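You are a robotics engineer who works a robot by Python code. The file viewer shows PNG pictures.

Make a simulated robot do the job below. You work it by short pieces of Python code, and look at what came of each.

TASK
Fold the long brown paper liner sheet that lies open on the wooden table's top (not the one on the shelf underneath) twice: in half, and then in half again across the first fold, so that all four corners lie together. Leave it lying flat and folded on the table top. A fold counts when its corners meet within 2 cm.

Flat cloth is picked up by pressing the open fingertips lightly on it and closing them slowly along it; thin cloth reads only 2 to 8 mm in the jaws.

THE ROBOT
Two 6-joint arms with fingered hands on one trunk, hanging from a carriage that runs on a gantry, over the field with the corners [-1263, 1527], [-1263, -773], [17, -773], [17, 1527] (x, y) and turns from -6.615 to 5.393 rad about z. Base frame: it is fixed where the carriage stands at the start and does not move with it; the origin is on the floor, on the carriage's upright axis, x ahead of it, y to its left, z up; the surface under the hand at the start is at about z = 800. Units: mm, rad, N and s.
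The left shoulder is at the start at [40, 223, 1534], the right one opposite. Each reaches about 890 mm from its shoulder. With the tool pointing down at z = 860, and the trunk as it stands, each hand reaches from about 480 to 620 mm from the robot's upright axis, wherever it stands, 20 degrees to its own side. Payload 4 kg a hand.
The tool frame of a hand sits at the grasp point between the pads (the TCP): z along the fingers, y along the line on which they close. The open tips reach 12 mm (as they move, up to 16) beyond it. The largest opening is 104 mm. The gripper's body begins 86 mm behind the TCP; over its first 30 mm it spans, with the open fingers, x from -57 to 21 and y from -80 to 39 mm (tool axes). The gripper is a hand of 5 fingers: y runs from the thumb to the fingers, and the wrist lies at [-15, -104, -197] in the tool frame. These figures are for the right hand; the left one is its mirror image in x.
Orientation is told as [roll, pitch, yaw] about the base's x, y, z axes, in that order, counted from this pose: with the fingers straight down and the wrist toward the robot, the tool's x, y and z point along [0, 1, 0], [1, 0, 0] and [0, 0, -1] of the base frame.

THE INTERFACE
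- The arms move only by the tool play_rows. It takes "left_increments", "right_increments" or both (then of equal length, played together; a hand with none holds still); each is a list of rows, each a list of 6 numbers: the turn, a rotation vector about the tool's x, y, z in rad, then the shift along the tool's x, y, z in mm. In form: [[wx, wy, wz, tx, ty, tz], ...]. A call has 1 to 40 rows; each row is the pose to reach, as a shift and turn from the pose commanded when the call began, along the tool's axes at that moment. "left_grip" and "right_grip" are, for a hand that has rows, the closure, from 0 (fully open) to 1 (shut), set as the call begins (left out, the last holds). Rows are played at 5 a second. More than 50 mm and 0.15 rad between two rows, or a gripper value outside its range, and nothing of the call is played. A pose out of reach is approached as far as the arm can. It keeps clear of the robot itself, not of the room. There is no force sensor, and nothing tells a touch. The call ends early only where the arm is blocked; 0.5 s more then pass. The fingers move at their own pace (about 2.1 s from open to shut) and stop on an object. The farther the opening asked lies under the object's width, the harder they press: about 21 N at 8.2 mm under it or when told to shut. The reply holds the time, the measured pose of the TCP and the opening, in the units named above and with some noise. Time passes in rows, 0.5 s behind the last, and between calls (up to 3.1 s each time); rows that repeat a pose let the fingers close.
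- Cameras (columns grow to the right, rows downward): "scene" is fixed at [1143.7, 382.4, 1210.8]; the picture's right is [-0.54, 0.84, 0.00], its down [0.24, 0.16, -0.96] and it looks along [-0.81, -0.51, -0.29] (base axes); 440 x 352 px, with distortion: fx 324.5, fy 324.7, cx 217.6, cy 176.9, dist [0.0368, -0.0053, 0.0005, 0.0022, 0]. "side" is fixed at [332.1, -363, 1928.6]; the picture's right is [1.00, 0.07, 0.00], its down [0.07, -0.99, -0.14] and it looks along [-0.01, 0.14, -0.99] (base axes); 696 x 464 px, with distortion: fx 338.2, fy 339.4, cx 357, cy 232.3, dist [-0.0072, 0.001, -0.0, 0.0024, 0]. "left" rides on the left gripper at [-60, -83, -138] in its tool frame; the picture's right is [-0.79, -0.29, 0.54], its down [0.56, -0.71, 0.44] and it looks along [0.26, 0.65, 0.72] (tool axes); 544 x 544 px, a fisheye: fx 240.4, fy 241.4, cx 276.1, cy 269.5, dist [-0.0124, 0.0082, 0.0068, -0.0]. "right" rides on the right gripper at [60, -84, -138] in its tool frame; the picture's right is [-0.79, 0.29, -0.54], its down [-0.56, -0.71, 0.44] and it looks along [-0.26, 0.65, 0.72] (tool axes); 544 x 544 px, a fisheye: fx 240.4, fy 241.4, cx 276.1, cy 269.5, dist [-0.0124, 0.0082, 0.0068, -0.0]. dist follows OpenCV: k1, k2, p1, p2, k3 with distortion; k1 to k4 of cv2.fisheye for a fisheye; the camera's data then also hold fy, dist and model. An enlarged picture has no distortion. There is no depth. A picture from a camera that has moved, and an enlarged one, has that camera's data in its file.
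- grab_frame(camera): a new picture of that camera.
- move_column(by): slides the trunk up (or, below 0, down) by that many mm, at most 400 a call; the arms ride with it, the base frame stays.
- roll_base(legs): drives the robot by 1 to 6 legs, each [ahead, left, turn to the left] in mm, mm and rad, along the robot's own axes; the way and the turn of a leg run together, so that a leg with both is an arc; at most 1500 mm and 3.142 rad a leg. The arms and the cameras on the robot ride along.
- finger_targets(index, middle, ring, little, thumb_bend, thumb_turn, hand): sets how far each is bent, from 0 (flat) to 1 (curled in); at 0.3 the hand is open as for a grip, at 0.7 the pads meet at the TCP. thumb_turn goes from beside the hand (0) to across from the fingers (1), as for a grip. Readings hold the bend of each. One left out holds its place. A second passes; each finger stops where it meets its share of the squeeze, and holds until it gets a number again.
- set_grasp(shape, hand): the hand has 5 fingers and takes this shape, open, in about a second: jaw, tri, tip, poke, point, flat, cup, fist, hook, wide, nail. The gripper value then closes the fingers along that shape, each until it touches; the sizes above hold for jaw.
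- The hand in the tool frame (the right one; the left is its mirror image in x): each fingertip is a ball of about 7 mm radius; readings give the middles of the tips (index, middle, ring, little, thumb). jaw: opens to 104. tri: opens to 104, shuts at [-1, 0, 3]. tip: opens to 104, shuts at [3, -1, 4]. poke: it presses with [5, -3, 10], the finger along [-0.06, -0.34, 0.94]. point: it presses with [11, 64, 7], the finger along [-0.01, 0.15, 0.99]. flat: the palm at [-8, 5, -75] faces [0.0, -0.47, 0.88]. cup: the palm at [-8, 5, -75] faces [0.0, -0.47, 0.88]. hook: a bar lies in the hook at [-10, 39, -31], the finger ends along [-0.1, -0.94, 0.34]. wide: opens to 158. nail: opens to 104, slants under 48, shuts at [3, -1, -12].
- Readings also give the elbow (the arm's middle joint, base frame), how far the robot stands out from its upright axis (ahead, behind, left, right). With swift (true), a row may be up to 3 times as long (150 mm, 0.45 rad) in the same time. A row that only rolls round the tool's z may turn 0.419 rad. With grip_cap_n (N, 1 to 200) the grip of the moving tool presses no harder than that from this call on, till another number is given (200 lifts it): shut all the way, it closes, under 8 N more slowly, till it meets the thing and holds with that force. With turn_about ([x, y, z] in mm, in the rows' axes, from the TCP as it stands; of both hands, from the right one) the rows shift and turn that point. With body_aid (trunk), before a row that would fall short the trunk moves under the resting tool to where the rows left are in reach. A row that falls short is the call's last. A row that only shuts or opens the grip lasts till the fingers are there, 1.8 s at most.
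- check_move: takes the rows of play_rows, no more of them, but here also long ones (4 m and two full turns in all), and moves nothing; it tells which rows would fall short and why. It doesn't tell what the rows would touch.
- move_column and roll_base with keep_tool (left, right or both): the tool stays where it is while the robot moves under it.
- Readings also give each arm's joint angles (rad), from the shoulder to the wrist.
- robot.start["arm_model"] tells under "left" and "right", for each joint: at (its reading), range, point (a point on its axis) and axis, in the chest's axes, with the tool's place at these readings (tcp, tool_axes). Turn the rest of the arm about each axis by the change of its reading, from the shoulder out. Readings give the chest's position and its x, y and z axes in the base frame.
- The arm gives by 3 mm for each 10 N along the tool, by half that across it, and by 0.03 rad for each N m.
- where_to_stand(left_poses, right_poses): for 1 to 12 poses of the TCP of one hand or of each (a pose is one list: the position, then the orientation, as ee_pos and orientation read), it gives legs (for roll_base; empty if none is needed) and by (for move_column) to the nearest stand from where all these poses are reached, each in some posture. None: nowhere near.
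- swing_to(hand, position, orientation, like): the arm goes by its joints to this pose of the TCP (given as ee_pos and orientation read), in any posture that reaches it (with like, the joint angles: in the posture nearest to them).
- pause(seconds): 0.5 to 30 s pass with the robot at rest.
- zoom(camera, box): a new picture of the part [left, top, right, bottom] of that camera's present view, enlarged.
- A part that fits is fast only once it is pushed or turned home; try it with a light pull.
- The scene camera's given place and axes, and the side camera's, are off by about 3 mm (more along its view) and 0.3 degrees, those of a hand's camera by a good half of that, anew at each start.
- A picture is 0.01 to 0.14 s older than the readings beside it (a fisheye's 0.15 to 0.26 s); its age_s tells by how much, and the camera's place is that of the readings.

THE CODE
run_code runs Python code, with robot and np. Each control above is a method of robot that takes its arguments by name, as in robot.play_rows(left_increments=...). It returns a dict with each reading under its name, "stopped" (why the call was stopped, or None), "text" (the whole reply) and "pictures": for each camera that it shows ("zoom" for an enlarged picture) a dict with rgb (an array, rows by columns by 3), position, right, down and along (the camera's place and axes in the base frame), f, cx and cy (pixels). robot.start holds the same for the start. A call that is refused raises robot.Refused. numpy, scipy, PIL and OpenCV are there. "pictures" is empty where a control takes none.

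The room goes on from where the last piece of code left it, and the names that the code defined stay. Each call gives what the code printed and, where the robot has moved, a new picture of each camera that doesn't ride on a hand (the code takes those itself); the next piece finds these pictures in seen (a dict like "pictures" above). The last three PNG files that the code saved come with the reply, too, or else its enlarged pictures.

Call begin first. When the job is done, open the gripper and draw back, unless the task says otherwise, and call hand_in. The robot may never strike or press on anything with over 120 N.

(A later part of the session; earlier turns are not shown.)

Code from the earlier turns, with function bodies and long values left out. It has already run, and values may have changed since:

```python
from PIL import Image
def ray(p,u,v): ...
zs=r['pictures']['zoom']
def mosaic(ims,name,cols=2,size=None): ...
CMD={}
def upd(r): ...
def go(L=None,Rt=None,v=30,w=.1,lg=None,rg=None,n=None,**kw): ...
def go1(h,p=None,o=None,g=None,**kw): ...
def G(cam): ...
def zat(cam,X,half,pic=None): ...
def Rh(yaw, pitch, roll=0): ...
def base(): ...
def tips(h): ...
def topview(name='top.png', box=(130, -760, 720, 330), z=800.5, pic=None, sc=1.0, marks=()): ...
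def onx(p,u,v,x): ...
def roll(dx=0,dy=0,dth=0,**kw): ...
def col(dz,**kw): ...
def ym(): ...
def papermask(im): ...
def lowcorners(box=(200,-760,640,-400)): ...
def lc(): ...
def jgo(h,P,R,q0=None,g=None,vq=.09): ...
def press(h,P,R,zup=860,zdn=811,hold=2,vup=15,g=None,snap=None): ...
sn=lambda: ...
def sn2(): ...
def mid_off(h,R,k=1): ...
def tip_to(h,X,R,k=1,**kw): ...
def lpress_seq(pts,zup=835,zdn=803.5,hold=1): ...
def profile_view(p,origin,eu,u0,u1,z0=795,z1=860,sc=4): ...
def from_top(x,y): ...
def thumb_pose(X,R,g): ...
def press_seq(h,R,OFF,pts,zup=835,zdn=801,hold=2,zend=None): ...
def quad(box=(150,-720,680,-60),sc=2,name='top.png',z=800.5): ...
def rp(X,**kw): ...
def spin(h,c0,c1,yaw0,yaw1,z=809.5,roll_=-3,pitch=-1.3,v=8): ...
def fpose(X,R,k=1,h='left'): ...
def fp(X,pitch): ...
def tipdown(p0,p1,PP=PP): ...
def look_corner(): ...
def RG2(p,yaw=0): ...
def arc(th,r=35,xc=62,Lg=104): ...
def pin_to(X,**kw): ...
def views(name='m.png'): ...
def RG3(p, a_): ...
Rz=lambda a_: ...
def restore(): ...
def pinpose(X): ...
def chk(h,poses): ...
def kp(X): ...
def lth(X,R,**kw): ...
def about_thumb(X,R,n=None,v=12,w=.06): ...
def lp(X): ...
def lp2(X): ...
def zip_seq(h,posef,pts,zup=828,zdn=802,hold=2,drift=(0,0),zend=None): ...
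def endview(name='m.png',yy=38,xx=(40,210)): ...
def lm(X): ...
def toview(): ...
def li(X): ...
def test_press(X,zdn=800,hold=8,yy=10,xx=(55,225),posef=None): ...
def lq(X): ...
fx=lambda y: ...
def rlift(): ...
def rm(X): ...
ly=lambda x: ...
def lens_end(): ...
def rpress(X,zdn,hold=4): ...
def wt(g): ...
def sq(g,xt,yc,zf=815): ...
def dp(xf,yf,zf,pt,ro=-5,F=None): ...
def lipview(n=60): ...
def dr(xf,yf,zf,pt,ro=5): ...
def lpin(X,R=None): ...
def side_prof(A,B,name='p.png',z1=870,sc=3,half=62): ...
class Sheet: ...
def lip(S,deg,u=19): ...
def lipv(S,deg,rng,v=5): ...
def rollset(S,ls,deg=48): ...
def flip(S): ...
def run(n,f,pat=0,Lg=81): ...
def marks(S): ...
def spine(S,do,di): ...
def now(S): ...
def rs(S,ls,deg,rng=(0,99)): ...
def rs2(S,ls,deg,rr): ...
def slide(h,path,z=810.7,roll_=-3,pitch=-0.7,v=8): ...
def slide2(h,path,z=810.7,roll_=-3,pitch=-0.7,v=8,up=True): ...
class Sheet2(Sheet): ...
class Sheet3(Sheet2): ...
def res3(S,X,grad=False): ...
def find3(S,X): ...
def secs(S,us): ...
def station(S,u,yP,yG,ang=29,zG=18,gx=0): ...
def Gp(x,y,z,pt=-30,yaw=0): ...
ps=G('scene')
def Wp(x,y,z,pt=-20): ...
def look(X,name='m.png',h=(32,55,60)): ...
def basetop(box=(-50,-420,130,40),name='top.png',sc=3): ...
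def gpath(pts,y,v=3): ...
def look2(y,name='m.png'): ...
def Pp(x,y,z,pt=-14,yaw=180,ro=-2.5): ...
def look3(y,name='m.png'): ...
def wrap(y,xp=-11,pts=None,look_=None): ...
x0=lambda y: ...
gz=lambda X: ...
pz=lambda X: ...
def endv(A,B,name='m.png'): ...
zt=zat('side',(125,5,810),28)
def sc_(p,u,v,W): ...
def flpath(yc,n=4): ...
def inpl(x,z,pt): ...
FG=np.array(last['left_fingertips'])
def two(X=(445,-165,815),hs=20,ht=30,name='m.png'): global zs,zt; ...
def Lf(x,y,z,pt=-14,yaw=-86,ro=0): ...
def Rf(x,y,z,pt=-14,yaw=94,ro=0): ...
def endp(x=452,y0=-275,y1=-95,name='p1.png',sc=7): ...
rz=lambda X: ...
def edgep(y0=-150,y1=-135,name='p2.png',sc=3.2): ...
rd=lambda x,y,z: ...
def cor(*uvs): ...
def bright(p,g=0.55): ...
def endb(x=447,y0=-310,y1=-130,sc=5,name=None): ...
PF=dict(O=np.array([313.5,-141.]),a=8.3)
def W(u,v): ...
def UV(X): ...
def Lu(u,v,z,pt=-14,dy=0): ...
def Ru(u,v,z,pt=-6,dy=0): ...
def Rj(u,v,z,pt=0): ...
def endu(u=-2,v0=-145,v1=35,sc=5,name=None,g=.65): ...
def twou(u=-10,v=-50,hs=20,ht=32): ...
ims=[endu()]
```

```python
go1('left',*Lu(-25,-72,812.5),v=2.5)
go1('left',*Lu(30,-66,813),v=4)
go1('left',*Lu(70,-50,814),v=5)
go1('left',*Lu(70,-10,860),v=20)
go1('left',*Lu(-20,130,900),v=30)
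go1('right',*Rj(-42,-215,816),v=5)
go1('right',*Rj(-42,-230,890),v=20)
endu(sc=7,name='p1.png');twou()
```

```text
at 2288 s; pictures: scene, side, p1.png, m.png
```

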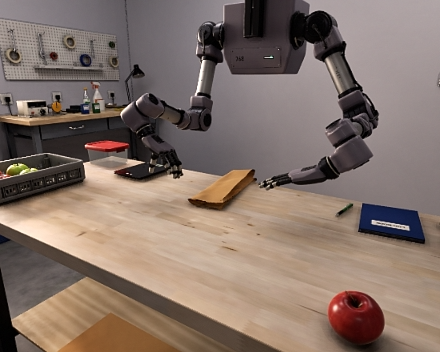

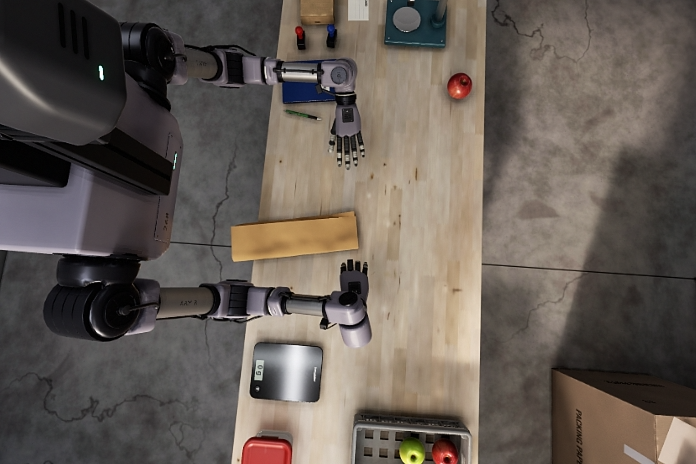

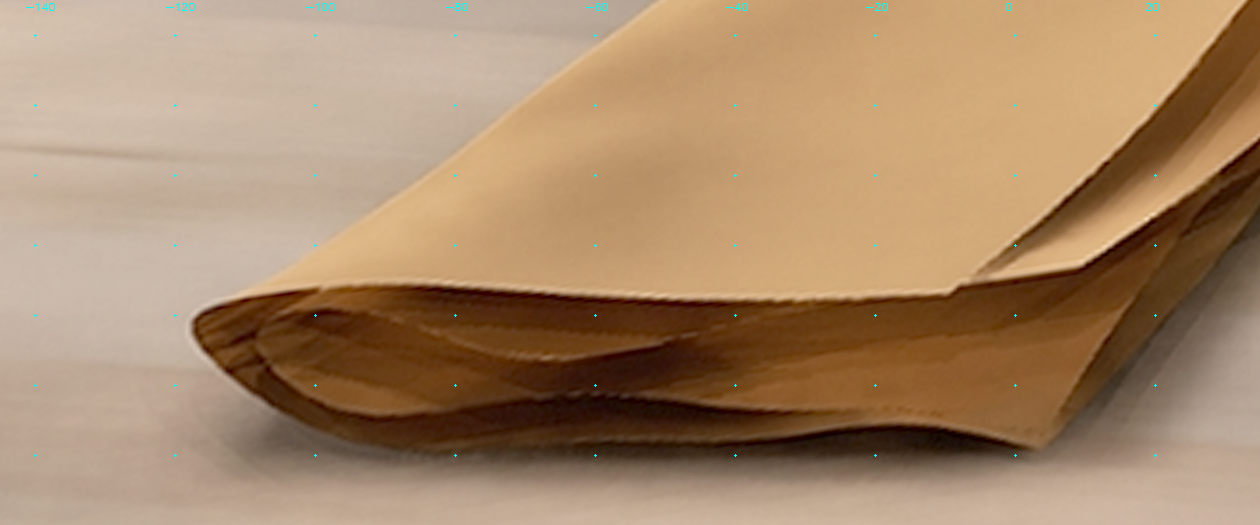

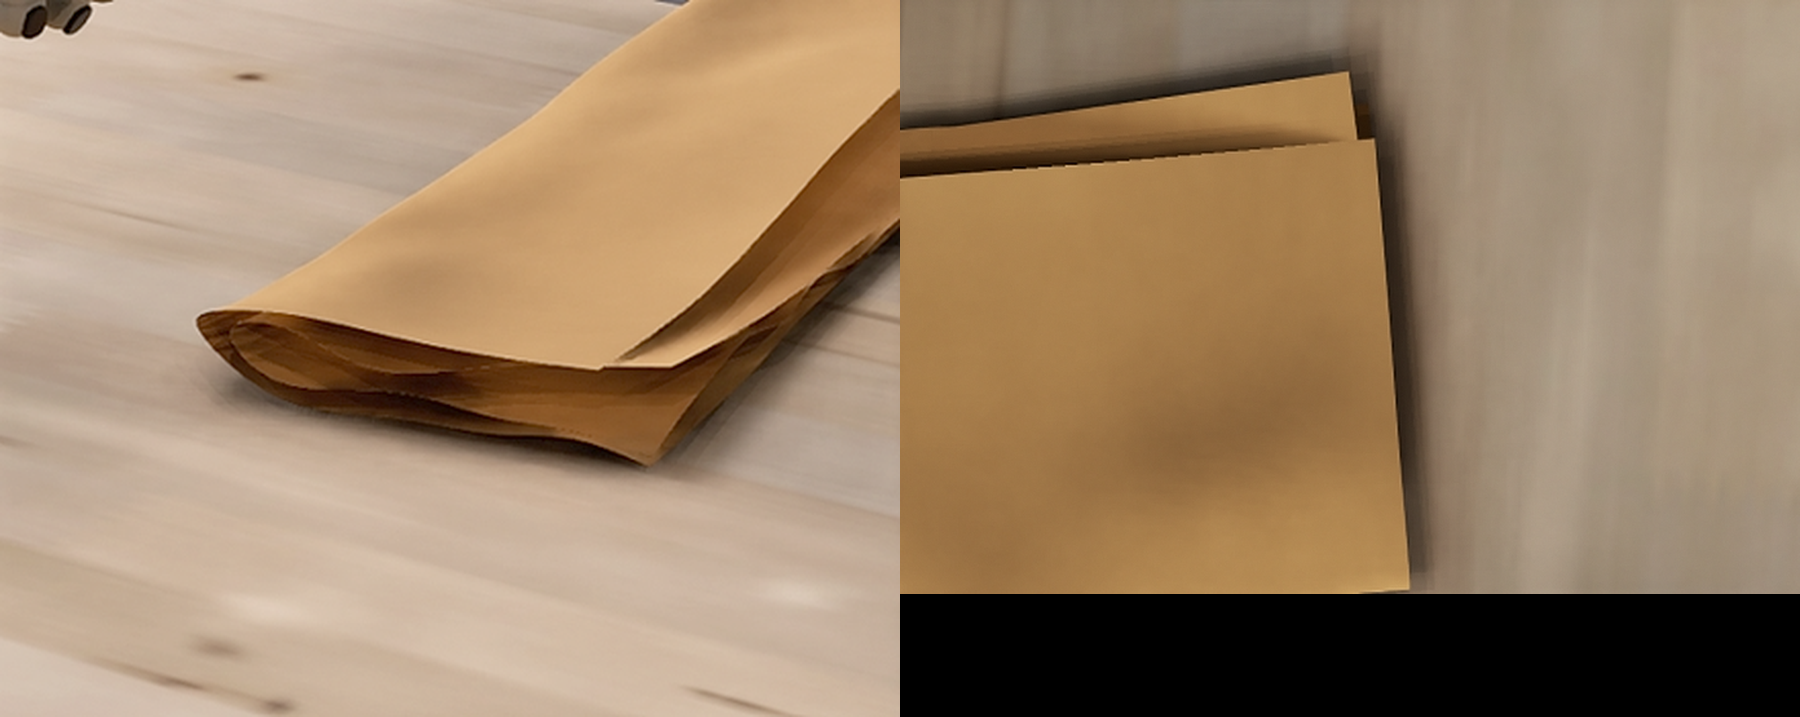

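```python
C=cor(((602,369),(1375,139)),((672,368),(1349,72)),((647,465),(1368,103)));print(UV(C))
roll(-190,0,0);print(base())
print(chk('left',[Lf(-60,-120,880,yaw=-83),Lf(-62,-160,785,yaw=-83),Lf(-58,-222,785,yaw=-83),Lf(-58,-222,810,yaw=-83),Lf(100,-195,810,yaw=-83)])[:300])
go1('left',*Lf(-40,-80,880,yaw=-83),v=25)
c=G('left');z3=zat('left',(-70,-200,805),70,c)
im,raw=topview(None,box=(-140,-340,120,-120),z=795,sc=3)
mosaic([bright(z3,.7),{'rgb':im}],'m.png',2,900)
```

```text
[ 312.4 -151.3  823. ] [1.5 1.5]
[ 305.3 -136.   824.2] [1.2 1.2]
[ 310.3 -139.   800.7] [0.6 0.6]
[[ 0.  17.  25.5]
 [17.   0.  24.1]
 [25.5 24.1  0. ]]
[[ -2.6 -10.1 823. ]
 [ -7.4   6.2 824.2]
 [ -2.9   2.4 800.7]]
((-323.4, -214.5, 0.008), 1372.9)
every row is in reach
left fingertips at the last pose, as now bent (base frame): [[78.0, -188.0, 813.0], [104.0, -196.0, 810.0], [128.0, -184.0, 815.0], [149.0, -156.0, 819.0], [48.0, -147.0, 825.0]]
at 2291 s; pictures: scene, side, m.png
```

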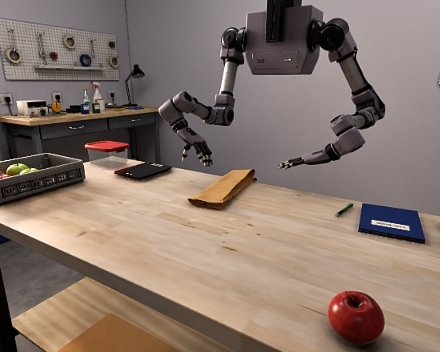

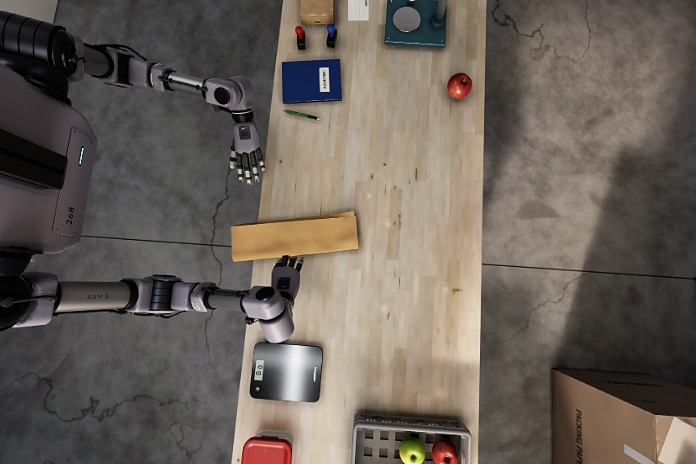

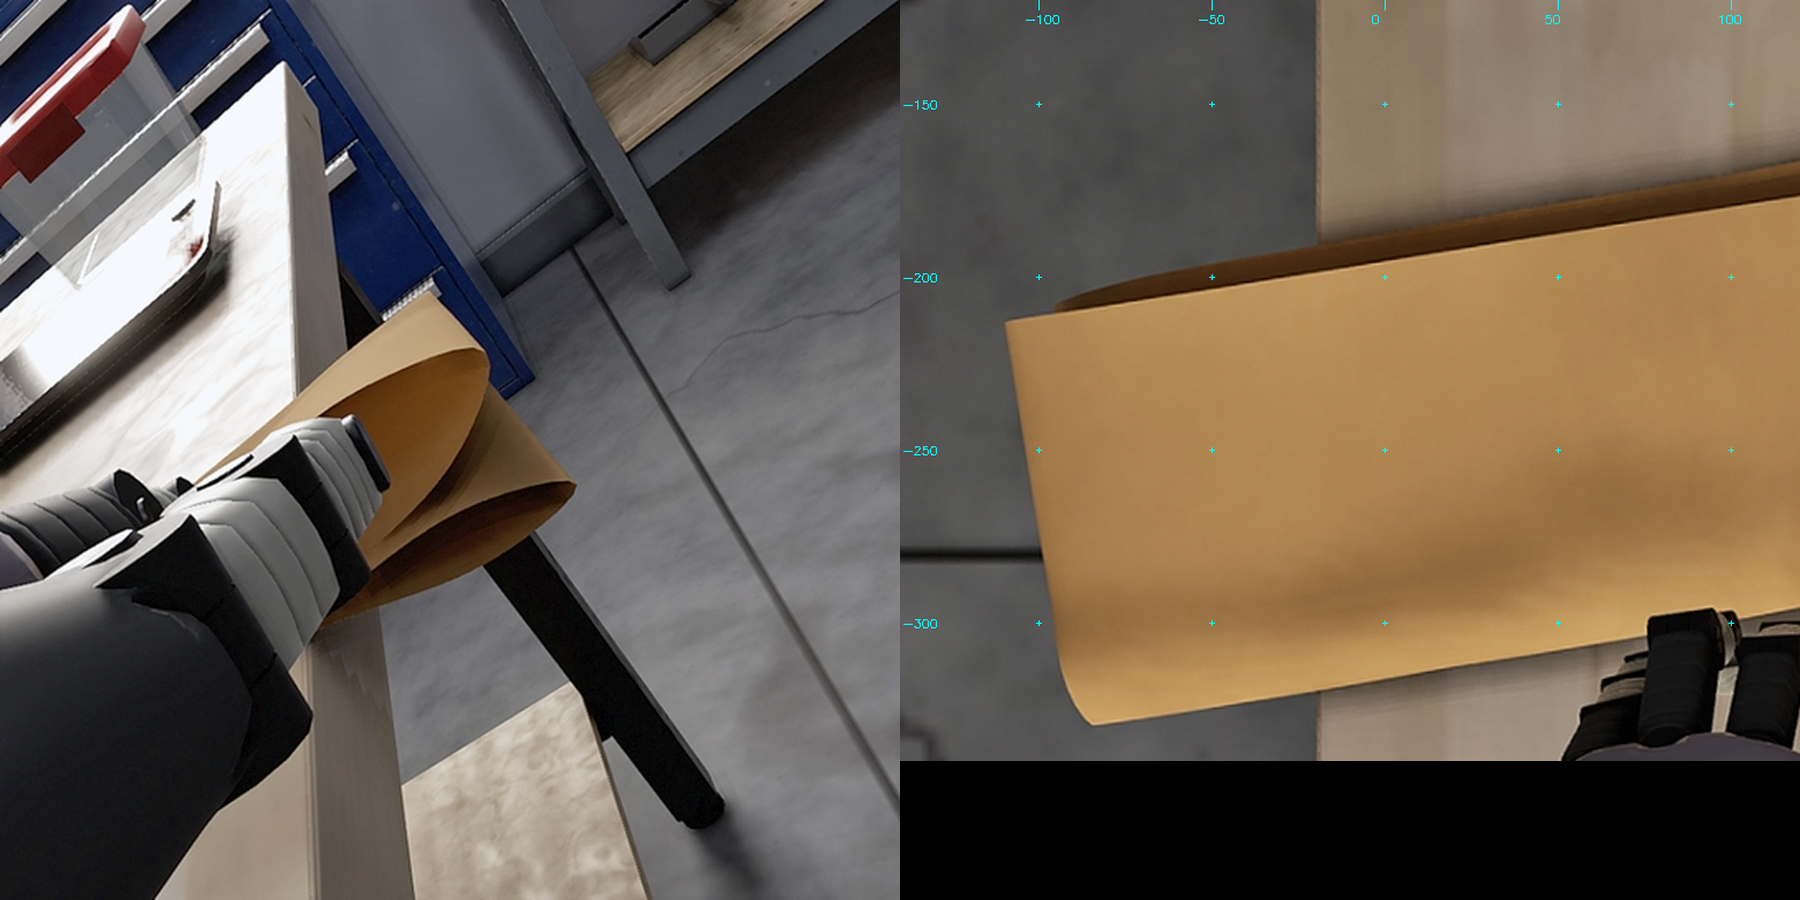

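```python
k=z3['rgb'].shape[1]/900
for (u,v) in ((576,485),(530,535),(485,565),(420,592),(370,610)):
    d=ray(z3,u*k,v*k);o=np.array(z3['position'])
    # plane of the bottom layer's free edge (v=-2 in the piece frame)
    a=np.radians(PF['a']);n=np.array([-np.sin(a),np.cos(a),0]);p0=np.array([*W(0,-2),0])
    X=o+d*((p0-o)@n)/(d@n);print(X.round(1))
P=Lf(-84,-160,760,yaw=-84);print(P[0],P[0]+P[1]@np.array([15,-104,-197]))
print((P[0]+FG@P[1].T).round(1))
print(chk('left',[Lf(-84,-150,870,yaw=-84),P,Lf(-80,-226,760,yaw=-84)])[:200])
```

```text
[-101.9 -203.6  785.5]
[ -85.2 -201.2  782.2]
[ -71.3 -199.2  783.3]
[ -53.6 -196.6  788.9]
[ -40.4 -194.6  793.8]
[-104.01740756  -64.2581342   714.61036982] [-104.62930695   85.06528316  880.59875075]
[[-110.1 -152.3  762.1]
 [ -84.  -160.   760. ]
 [ -59.9 -149.   760.7]
 [ -38.  -122.1  767.8]
 [-140.  -110.9  773.7]]
every row is in reach
left fingertips at the last pose, as now bent (base frame): [[-102.0, -219.0, 763.0], [-76.0, -227.0, 759.0], [-52.0, -216.0, 765.0], [-30.0, -188.0, 768.0], [-131.0, -177.0, 774
at 2291 s; pictures: scene, side
```

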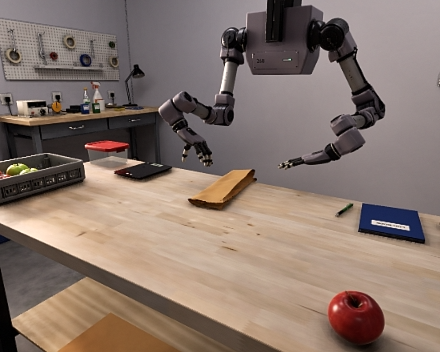

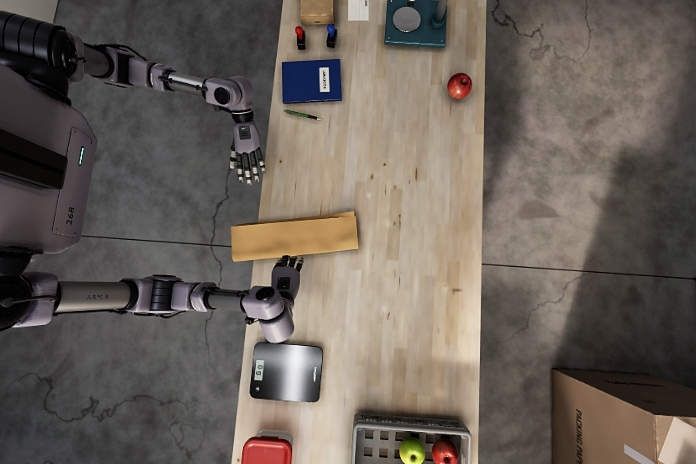

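```python
go1('left',*Lf(-88,-150,870,yaw=-83),v=20)
go1('left',*Lf(-88,-160,762,yaw=-83),v=12)
go1('left',*Lf(-86,-226,762,yaw=-83),v=8)
go1('left',*Lf(-86,-226,811,yaw=-83),v=5)
print(UV(tips('left')))
c=G('left');z3=zat('left',(-60,-210,815),70,c)
go1('left',*Lu(-340,-24,810),v=6)
im,raw=topview(None,box=(-140,-340,120,-120),z=801,sc=3)
z1=zat('scene',(-20,-200,815),24,ps)
mosaic([bright(z3,.7),{'rgb':im},bright(z1,.7)],'m.png',3,660)
print(UV(tips('left')))
```

```text
[[-429.2  -17.4  813.1]
 [-403.8  -28.6  810.2]
 [-378.6  -19.5  814.2]
 [-353.6    4.6  819.1]
 [-453.4   28.6  824.7]]
[[-361.6  -14.4  812.4]
 [-336.2  -25.6  809.5]
 [-311.   -16.5  813.5]
 [-286.     7.6  818.3]
 [-385.8   31.6  824.1]]
at 2303 s; pictures: scene, side, m.png
```

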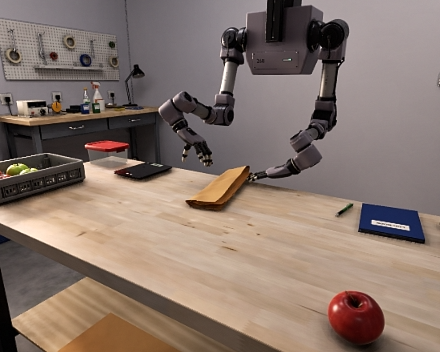

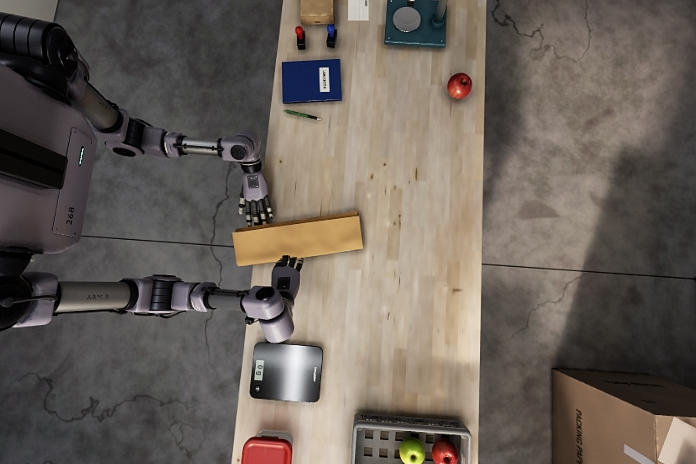

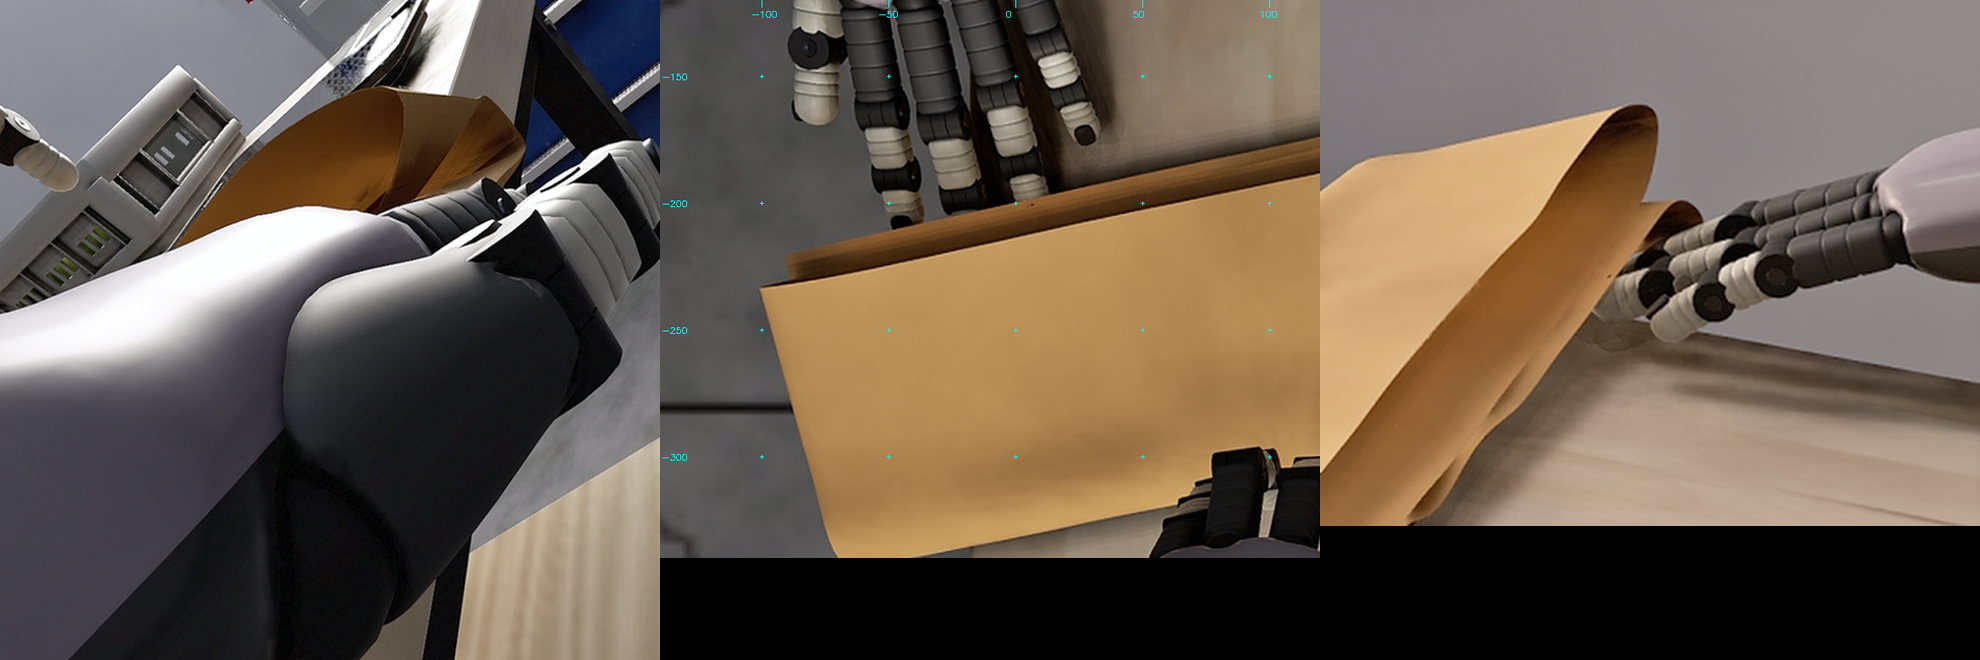

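```python
im,raw=topview('top.png',box=(-140,-380,420,-80),z=801,sc=1.9)
twou(u=5)
```

```text
at 2303 s; pictures: top.png, m.png
```

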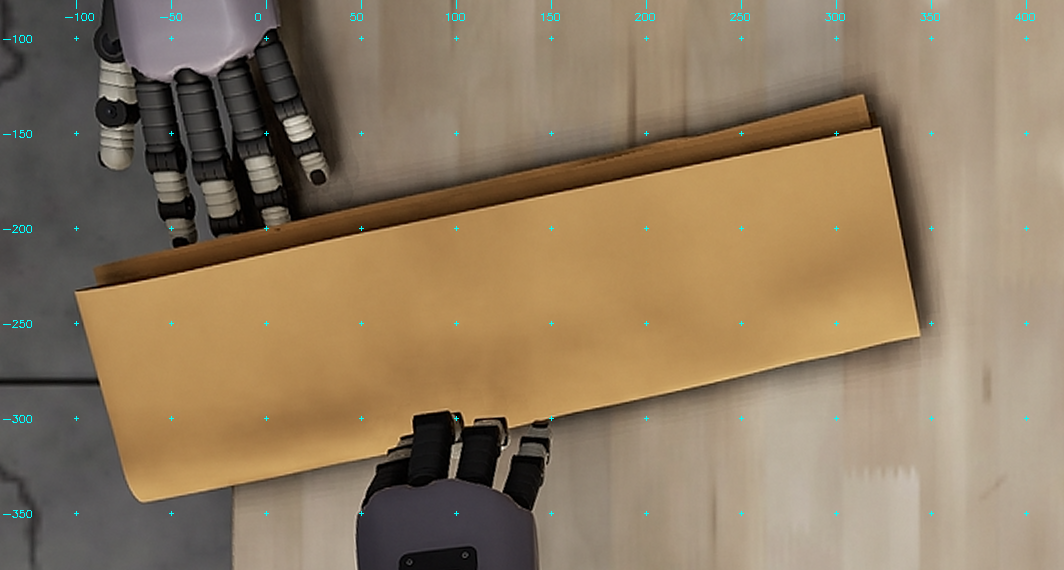

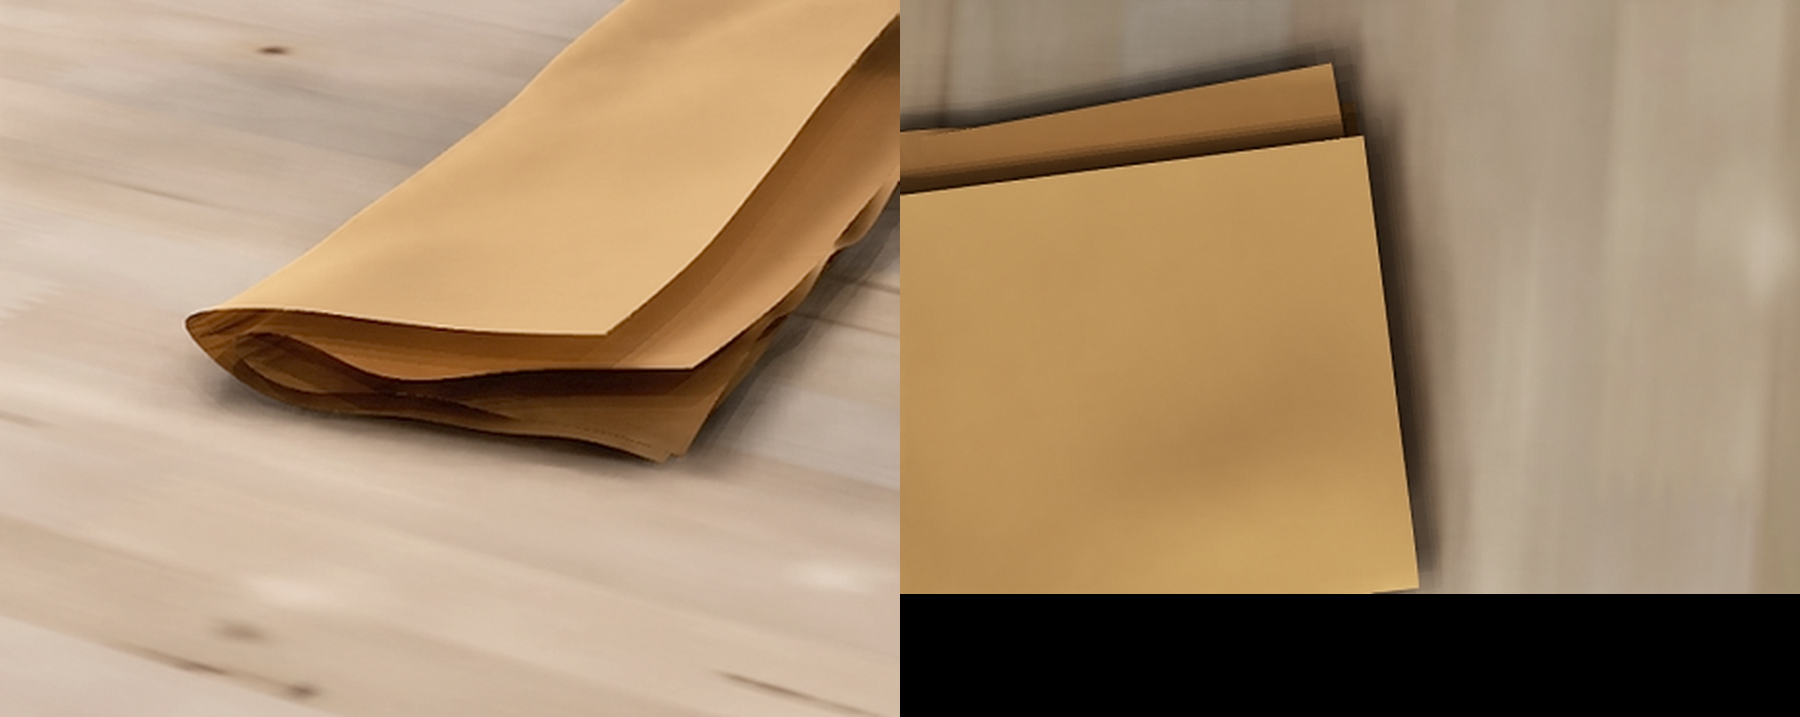

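```python
PF.update(O=np.array([319,-138.]),a=11.3)
go1('right',*Rj(-190,-136,880),v=20)
go1('right',*Rj(-190,-136,835),v=10)
go1('right',*Rj(-190,-136,812.3),v=3)
print(UV(tips('right')),UV(tips('left'))[1])
go1('left',*Lu(-345,-24,810),v=3)
go1('left',*Lu(-250,-24,810),v=7)
im,raw=topview('top.png',box=(-140,-380,420,-80),z=801,sc=1.9)
z1=zat('scene',(*W(-250,-10),815),26,ps);Image.fromarray(bright(z1,.7)['rgb']).resize((880,704),Image.LANCZOS).save('p1.png')
print(chk('left',[Lu(-100,-24,810),Lu(-25,-24,810)])[:200])
```

```text
[[-196.5  -77.   809.1]
 [-175.8  -77.   808.5]
 [-154.5  -77.7  811.3]
 [-131.1  -81.4  831. ]
 [-186.6 -196.7  810.6]] [-342.9  -10.   809.2]
left hand would fall short: row 2 (row 2: the arm is stretched; short by 55.0 mm and 0.0 rad; the last pose is in reach with the trunk moved by -200.0 mm; with body_aid the robot looks for a place fro
at 2314 s; pictures: scene, side, top.png, p1.png
```

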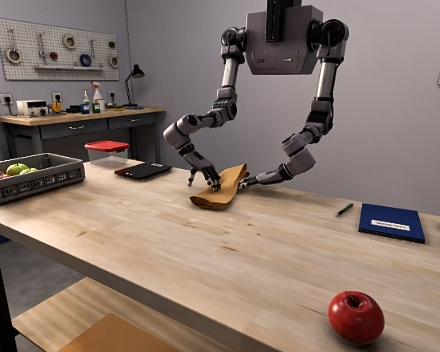

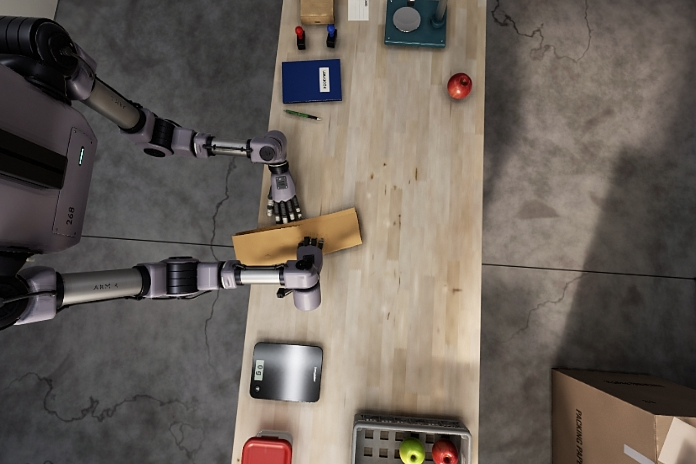

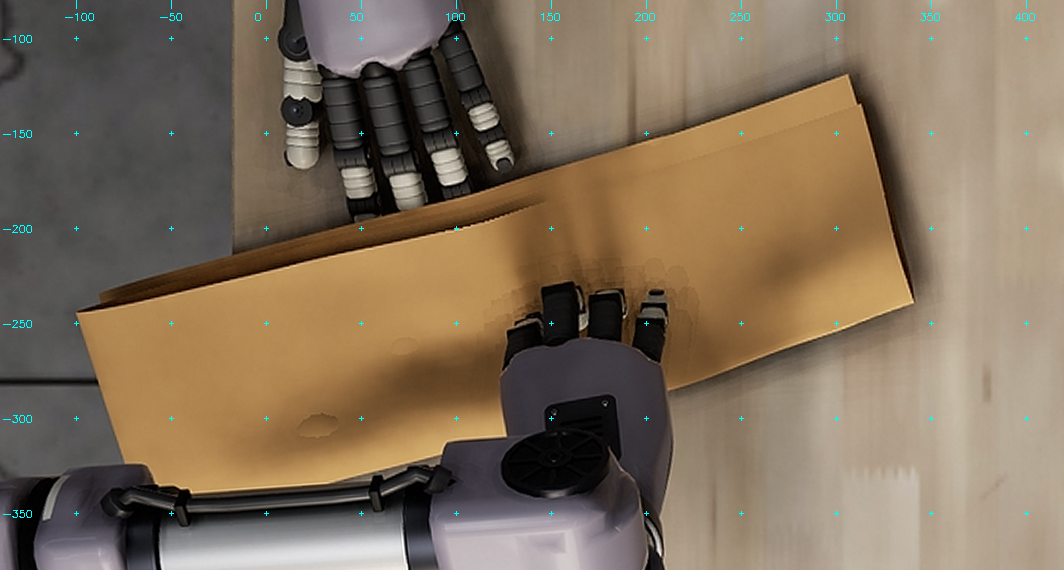

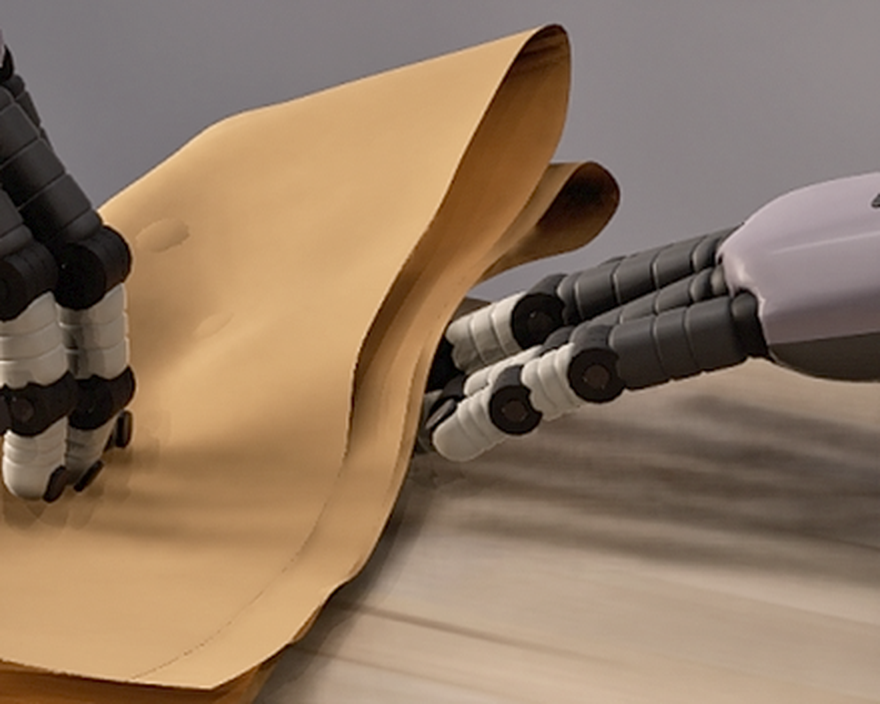

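```python
go1('right',*Rj(-190,-136,835),v=4)
go1('right',*Rj(-190,-170,890),v=15)
roll(170,20,0,keep_tool='left');print(base());print(tips('left')[1])
PF.update(O=np.array([311,-130.]),a=14.0)
print(UV(tips('left')))
im,raw=topview('top.png',box=(-140,-380,420,-80),z=801,sc=1.9)
```

```text
((-156.1, -194.7, 0.009), 1373.0)
[  81.43897455 -210.16080579  810.4077527 ]
[[-267.   -10.   813.3]
 [-242.1  -22.2  810.4]
 [-217.   -14.6  812.7]
 [-190.6    8.8  819.1]
 [-289.3   37.   824.7]]
at 2324 s; pictures: scene, side, top.png
```

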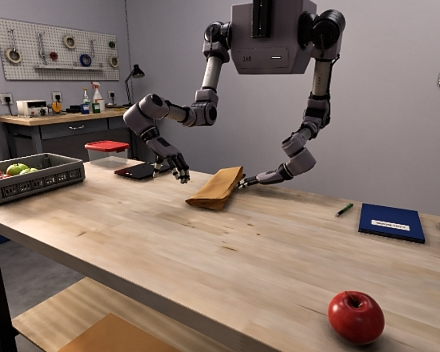

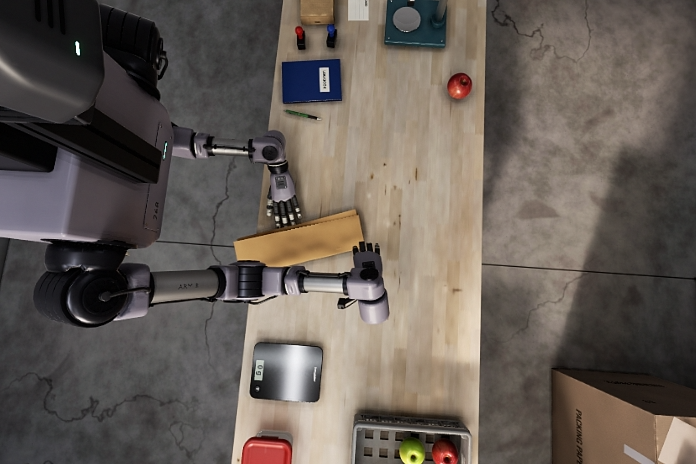

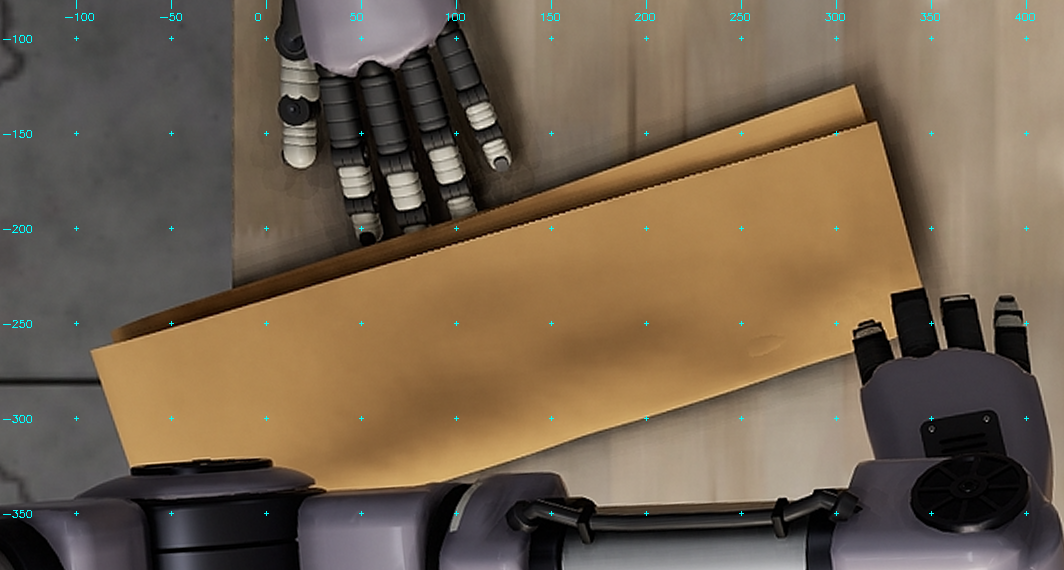

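```python
PF.update(O=np.array([317,-132.]),a=17.0)
print(UV(tips('left'))[1])
print(chk('right',[Rj(-255,-215,890),Rj(-255,-208,814),Rj(-255,-172,814)])[:150])
go1('right',*Rj(-255,-215,890),v=25)
go1('right',*Rj(-255,-210,830),v=12)
go1('right',*Rj(-255,-206,814),v=5)
go1('right',*Rj(-255,-190,814),v=3)
go1('right',*Rj(-255,-174,814),v=2.5)
im,raw=topview('top.png',box=(-140,-400,420,-80),z=801,sc=1.9)
z1=zat('scene',(*W(-250,-10),815),26,ps);Image.fromarray(bright(z1,.7)['rgb']).resize((880,704),Image.LANCZOS).save('p1.png')
```

```text
[-248.1   -5.9  810.4]
every row is in reach
right fingertips at the last pose, as now bent (base frame): [[96.0, -319.0, 811.0], [116.0, -311.0, 810.0], [136.0, -306.0, 813
at 2336 s; pictures: scene, side, top.png, p1.png
```

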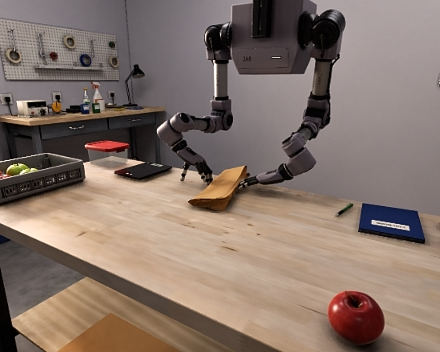

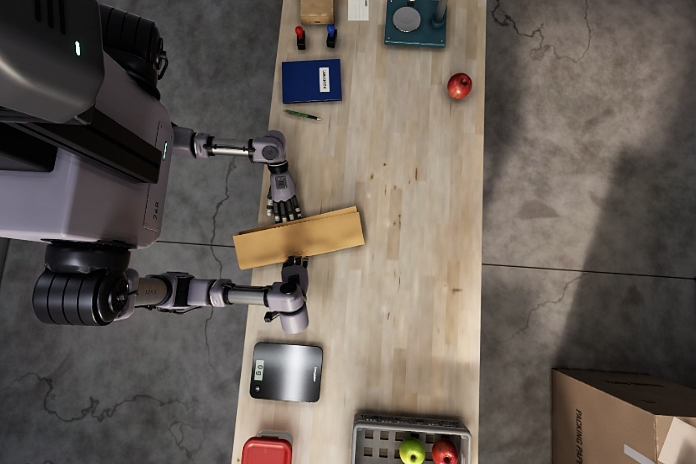

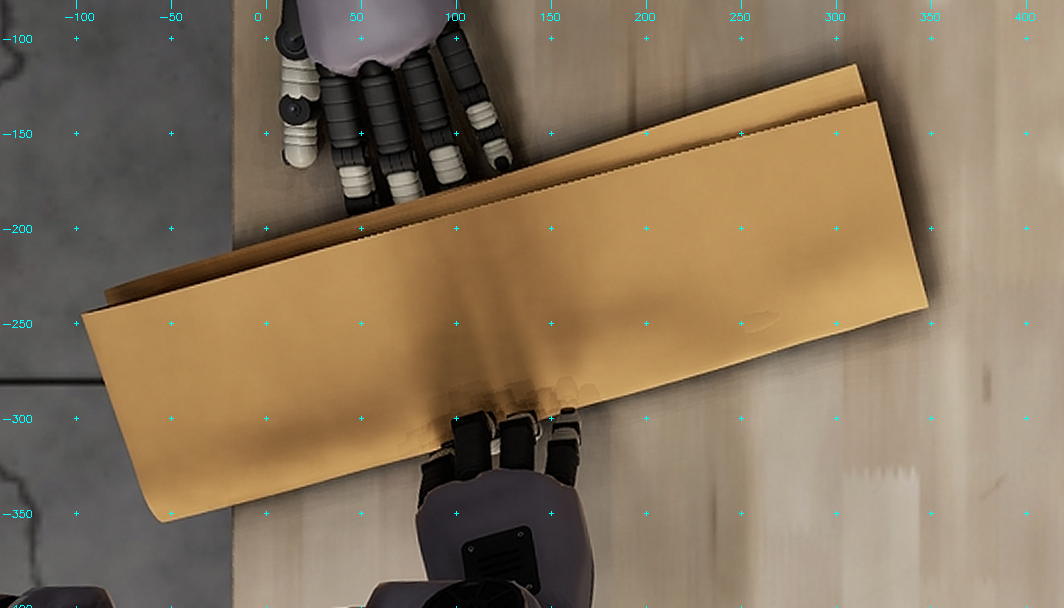

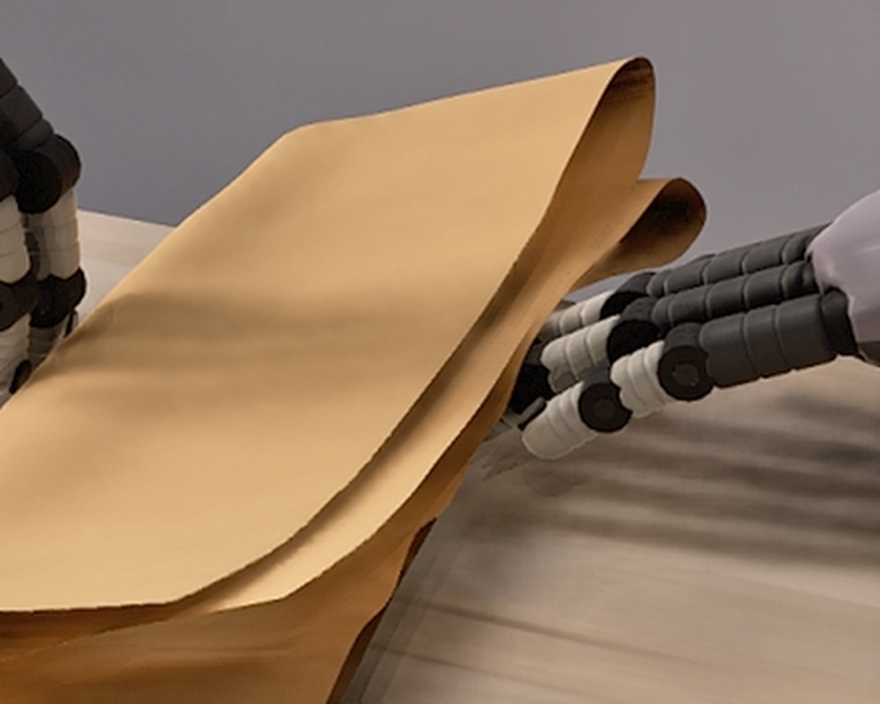

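```python
PF.update(O=np.array([316,-122.]),a=15.3)
def shift(du,dv=0,v=7,hs=('left','right')):
    a=np.radians(PF['a']);d=np.array([du*np.cos(a)-dv*np.sin(a),du*np.sin(a)+dv*np.cos(a),0])
    return go(L=(CMD['left'][0]+d,CMD['left'][1]) if 'left' in hs else None,Rt=(CMD['right'][0]+d,CMD['right'][1]) if 'right' in hs else None,v=v)
shift(100)
print(UV(tips('left'))[1],UV(tips('right'))[1])
im,raw=topview('top.png',box=(-140,-400,460,-60),z=801,sc=1.8)
z1=zat('scene',(*W(-100,-10),815),30,ps);Image.fromarray(bright(z1,.7)['rgb']).resize((880,704),Image.LANCZOS).save('p1.png')
```

```text
[-149.4  -22.8  809.8] [-142.5 -131.8  809.3]
at 2344 s; pictures: scene, side, top.png, p1.png
```

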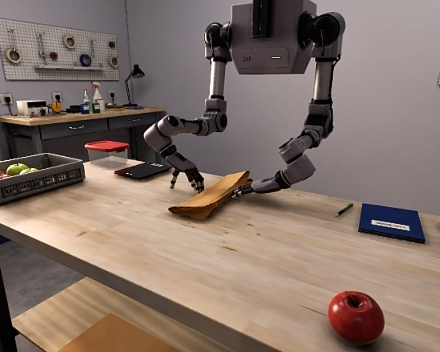

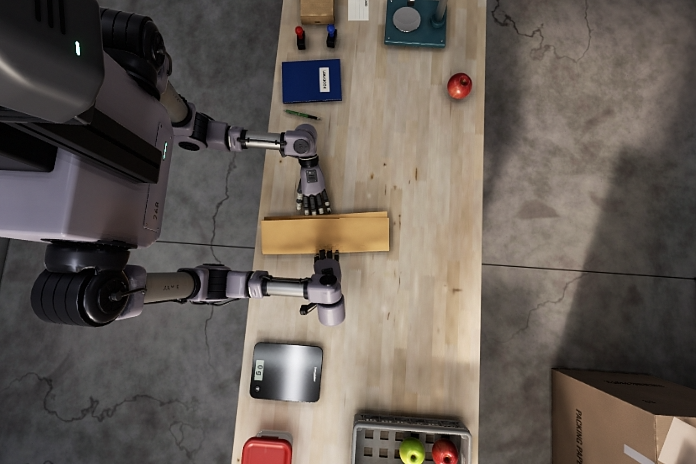

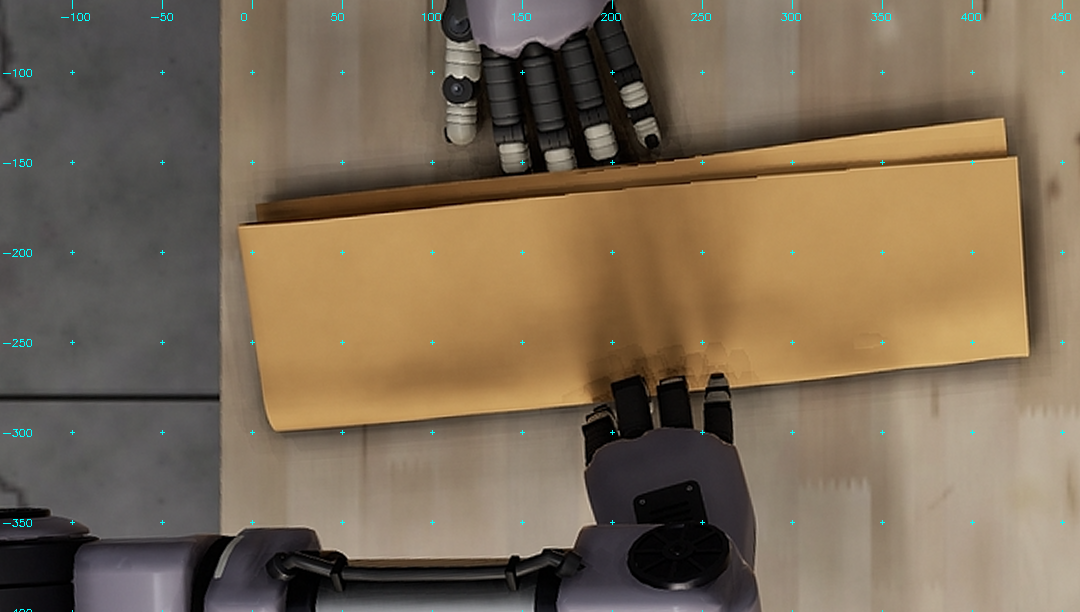

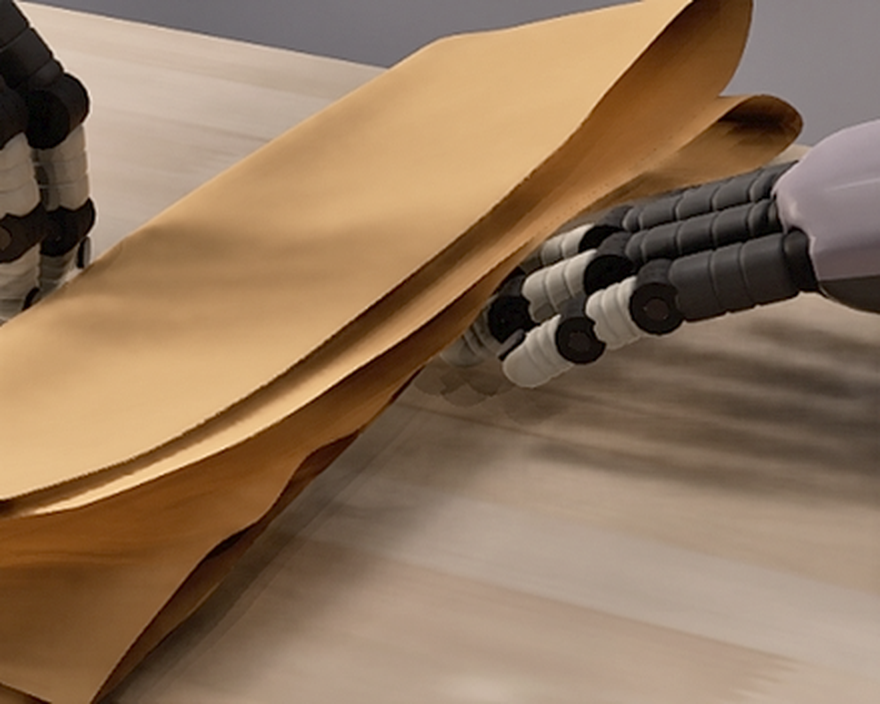

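```python
PF.update(O=np.array([422,-135.]),a=5.8)
print(UV(tips('left')))
shift(0,-12,v=4,hs=('right',))
go1('right',CMD['right'][0]+[0,0,75],v=15)
roll(50,0,0,keep_tool='left');print(base())
def Rj(u,v,z,pt=0,ro=0): p=W(u,v);return (np.array([p[0],p[1],z]),Rh(90+PF['a'],pt,ro))
print(chk('right',[Rj(-305,-140,885,ro=3),Rj(-305,-140,811,ro=3)]))
print(chk('left',[Lu(-150,-26,810),Lu(-22,-26,810)])[:150])
im,raw=topview('top.png',box=(-140,-400,460,-60),z=801,sc=1.8)
```

```text
[[-274.1  -14.9  812.7]
 [-247.7  -23.4  809.8]
 [-223.9  -12.3  812.1]
 [-201.1   14.6  818.5]
 [-302.8   28.5  824.1]]
Traceback (most recent call last):
  File "code290", line 4, in <module>
    go1('right',CMD['right'][0]+[0,0,75],v=15)
    ~~~^^^^^^^^^^^^^^^^^^^^^^^^^^^^^^^^^^^^^^^
  File "code5", line 50, in go1
    return go(Rt=pose(h,p,o),rg=g,**kw)
  File "code5", line 47, in go
    return play(interp(CMD['left'],L,n) if L is not None else None,interp(CMD['right'],Rt,n) if Rt is not None else None,lg,rg,**kw)
  File "code21", line 17, in play
    if 'fall short' in t and 'would fall short' in t: raise RuntimeError(t[:500])
                                                      ^^^^^^^^^^^^^^^^^^^^^^^^^^^
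RuntimeError: right hand would fall short: row 5 (row 5: joint 5 at its end (1 is at the shoulder); short by 16.0 mm and 0.0 rad; another posture of the arm reaches the last pose; with body_aid the robot looks for a place from which the rows are in reach)
right fingertips at the last pose, as now bent (base frame): [[194.0, -306.0, 886.0], [214.0, -299.0, 885.0], [234.0, -293.0, 888.0], [258.0, -290.0, 907.0], [240.0, -416.0, 887.0]]
at 2347 s; pictures: scene, side
```

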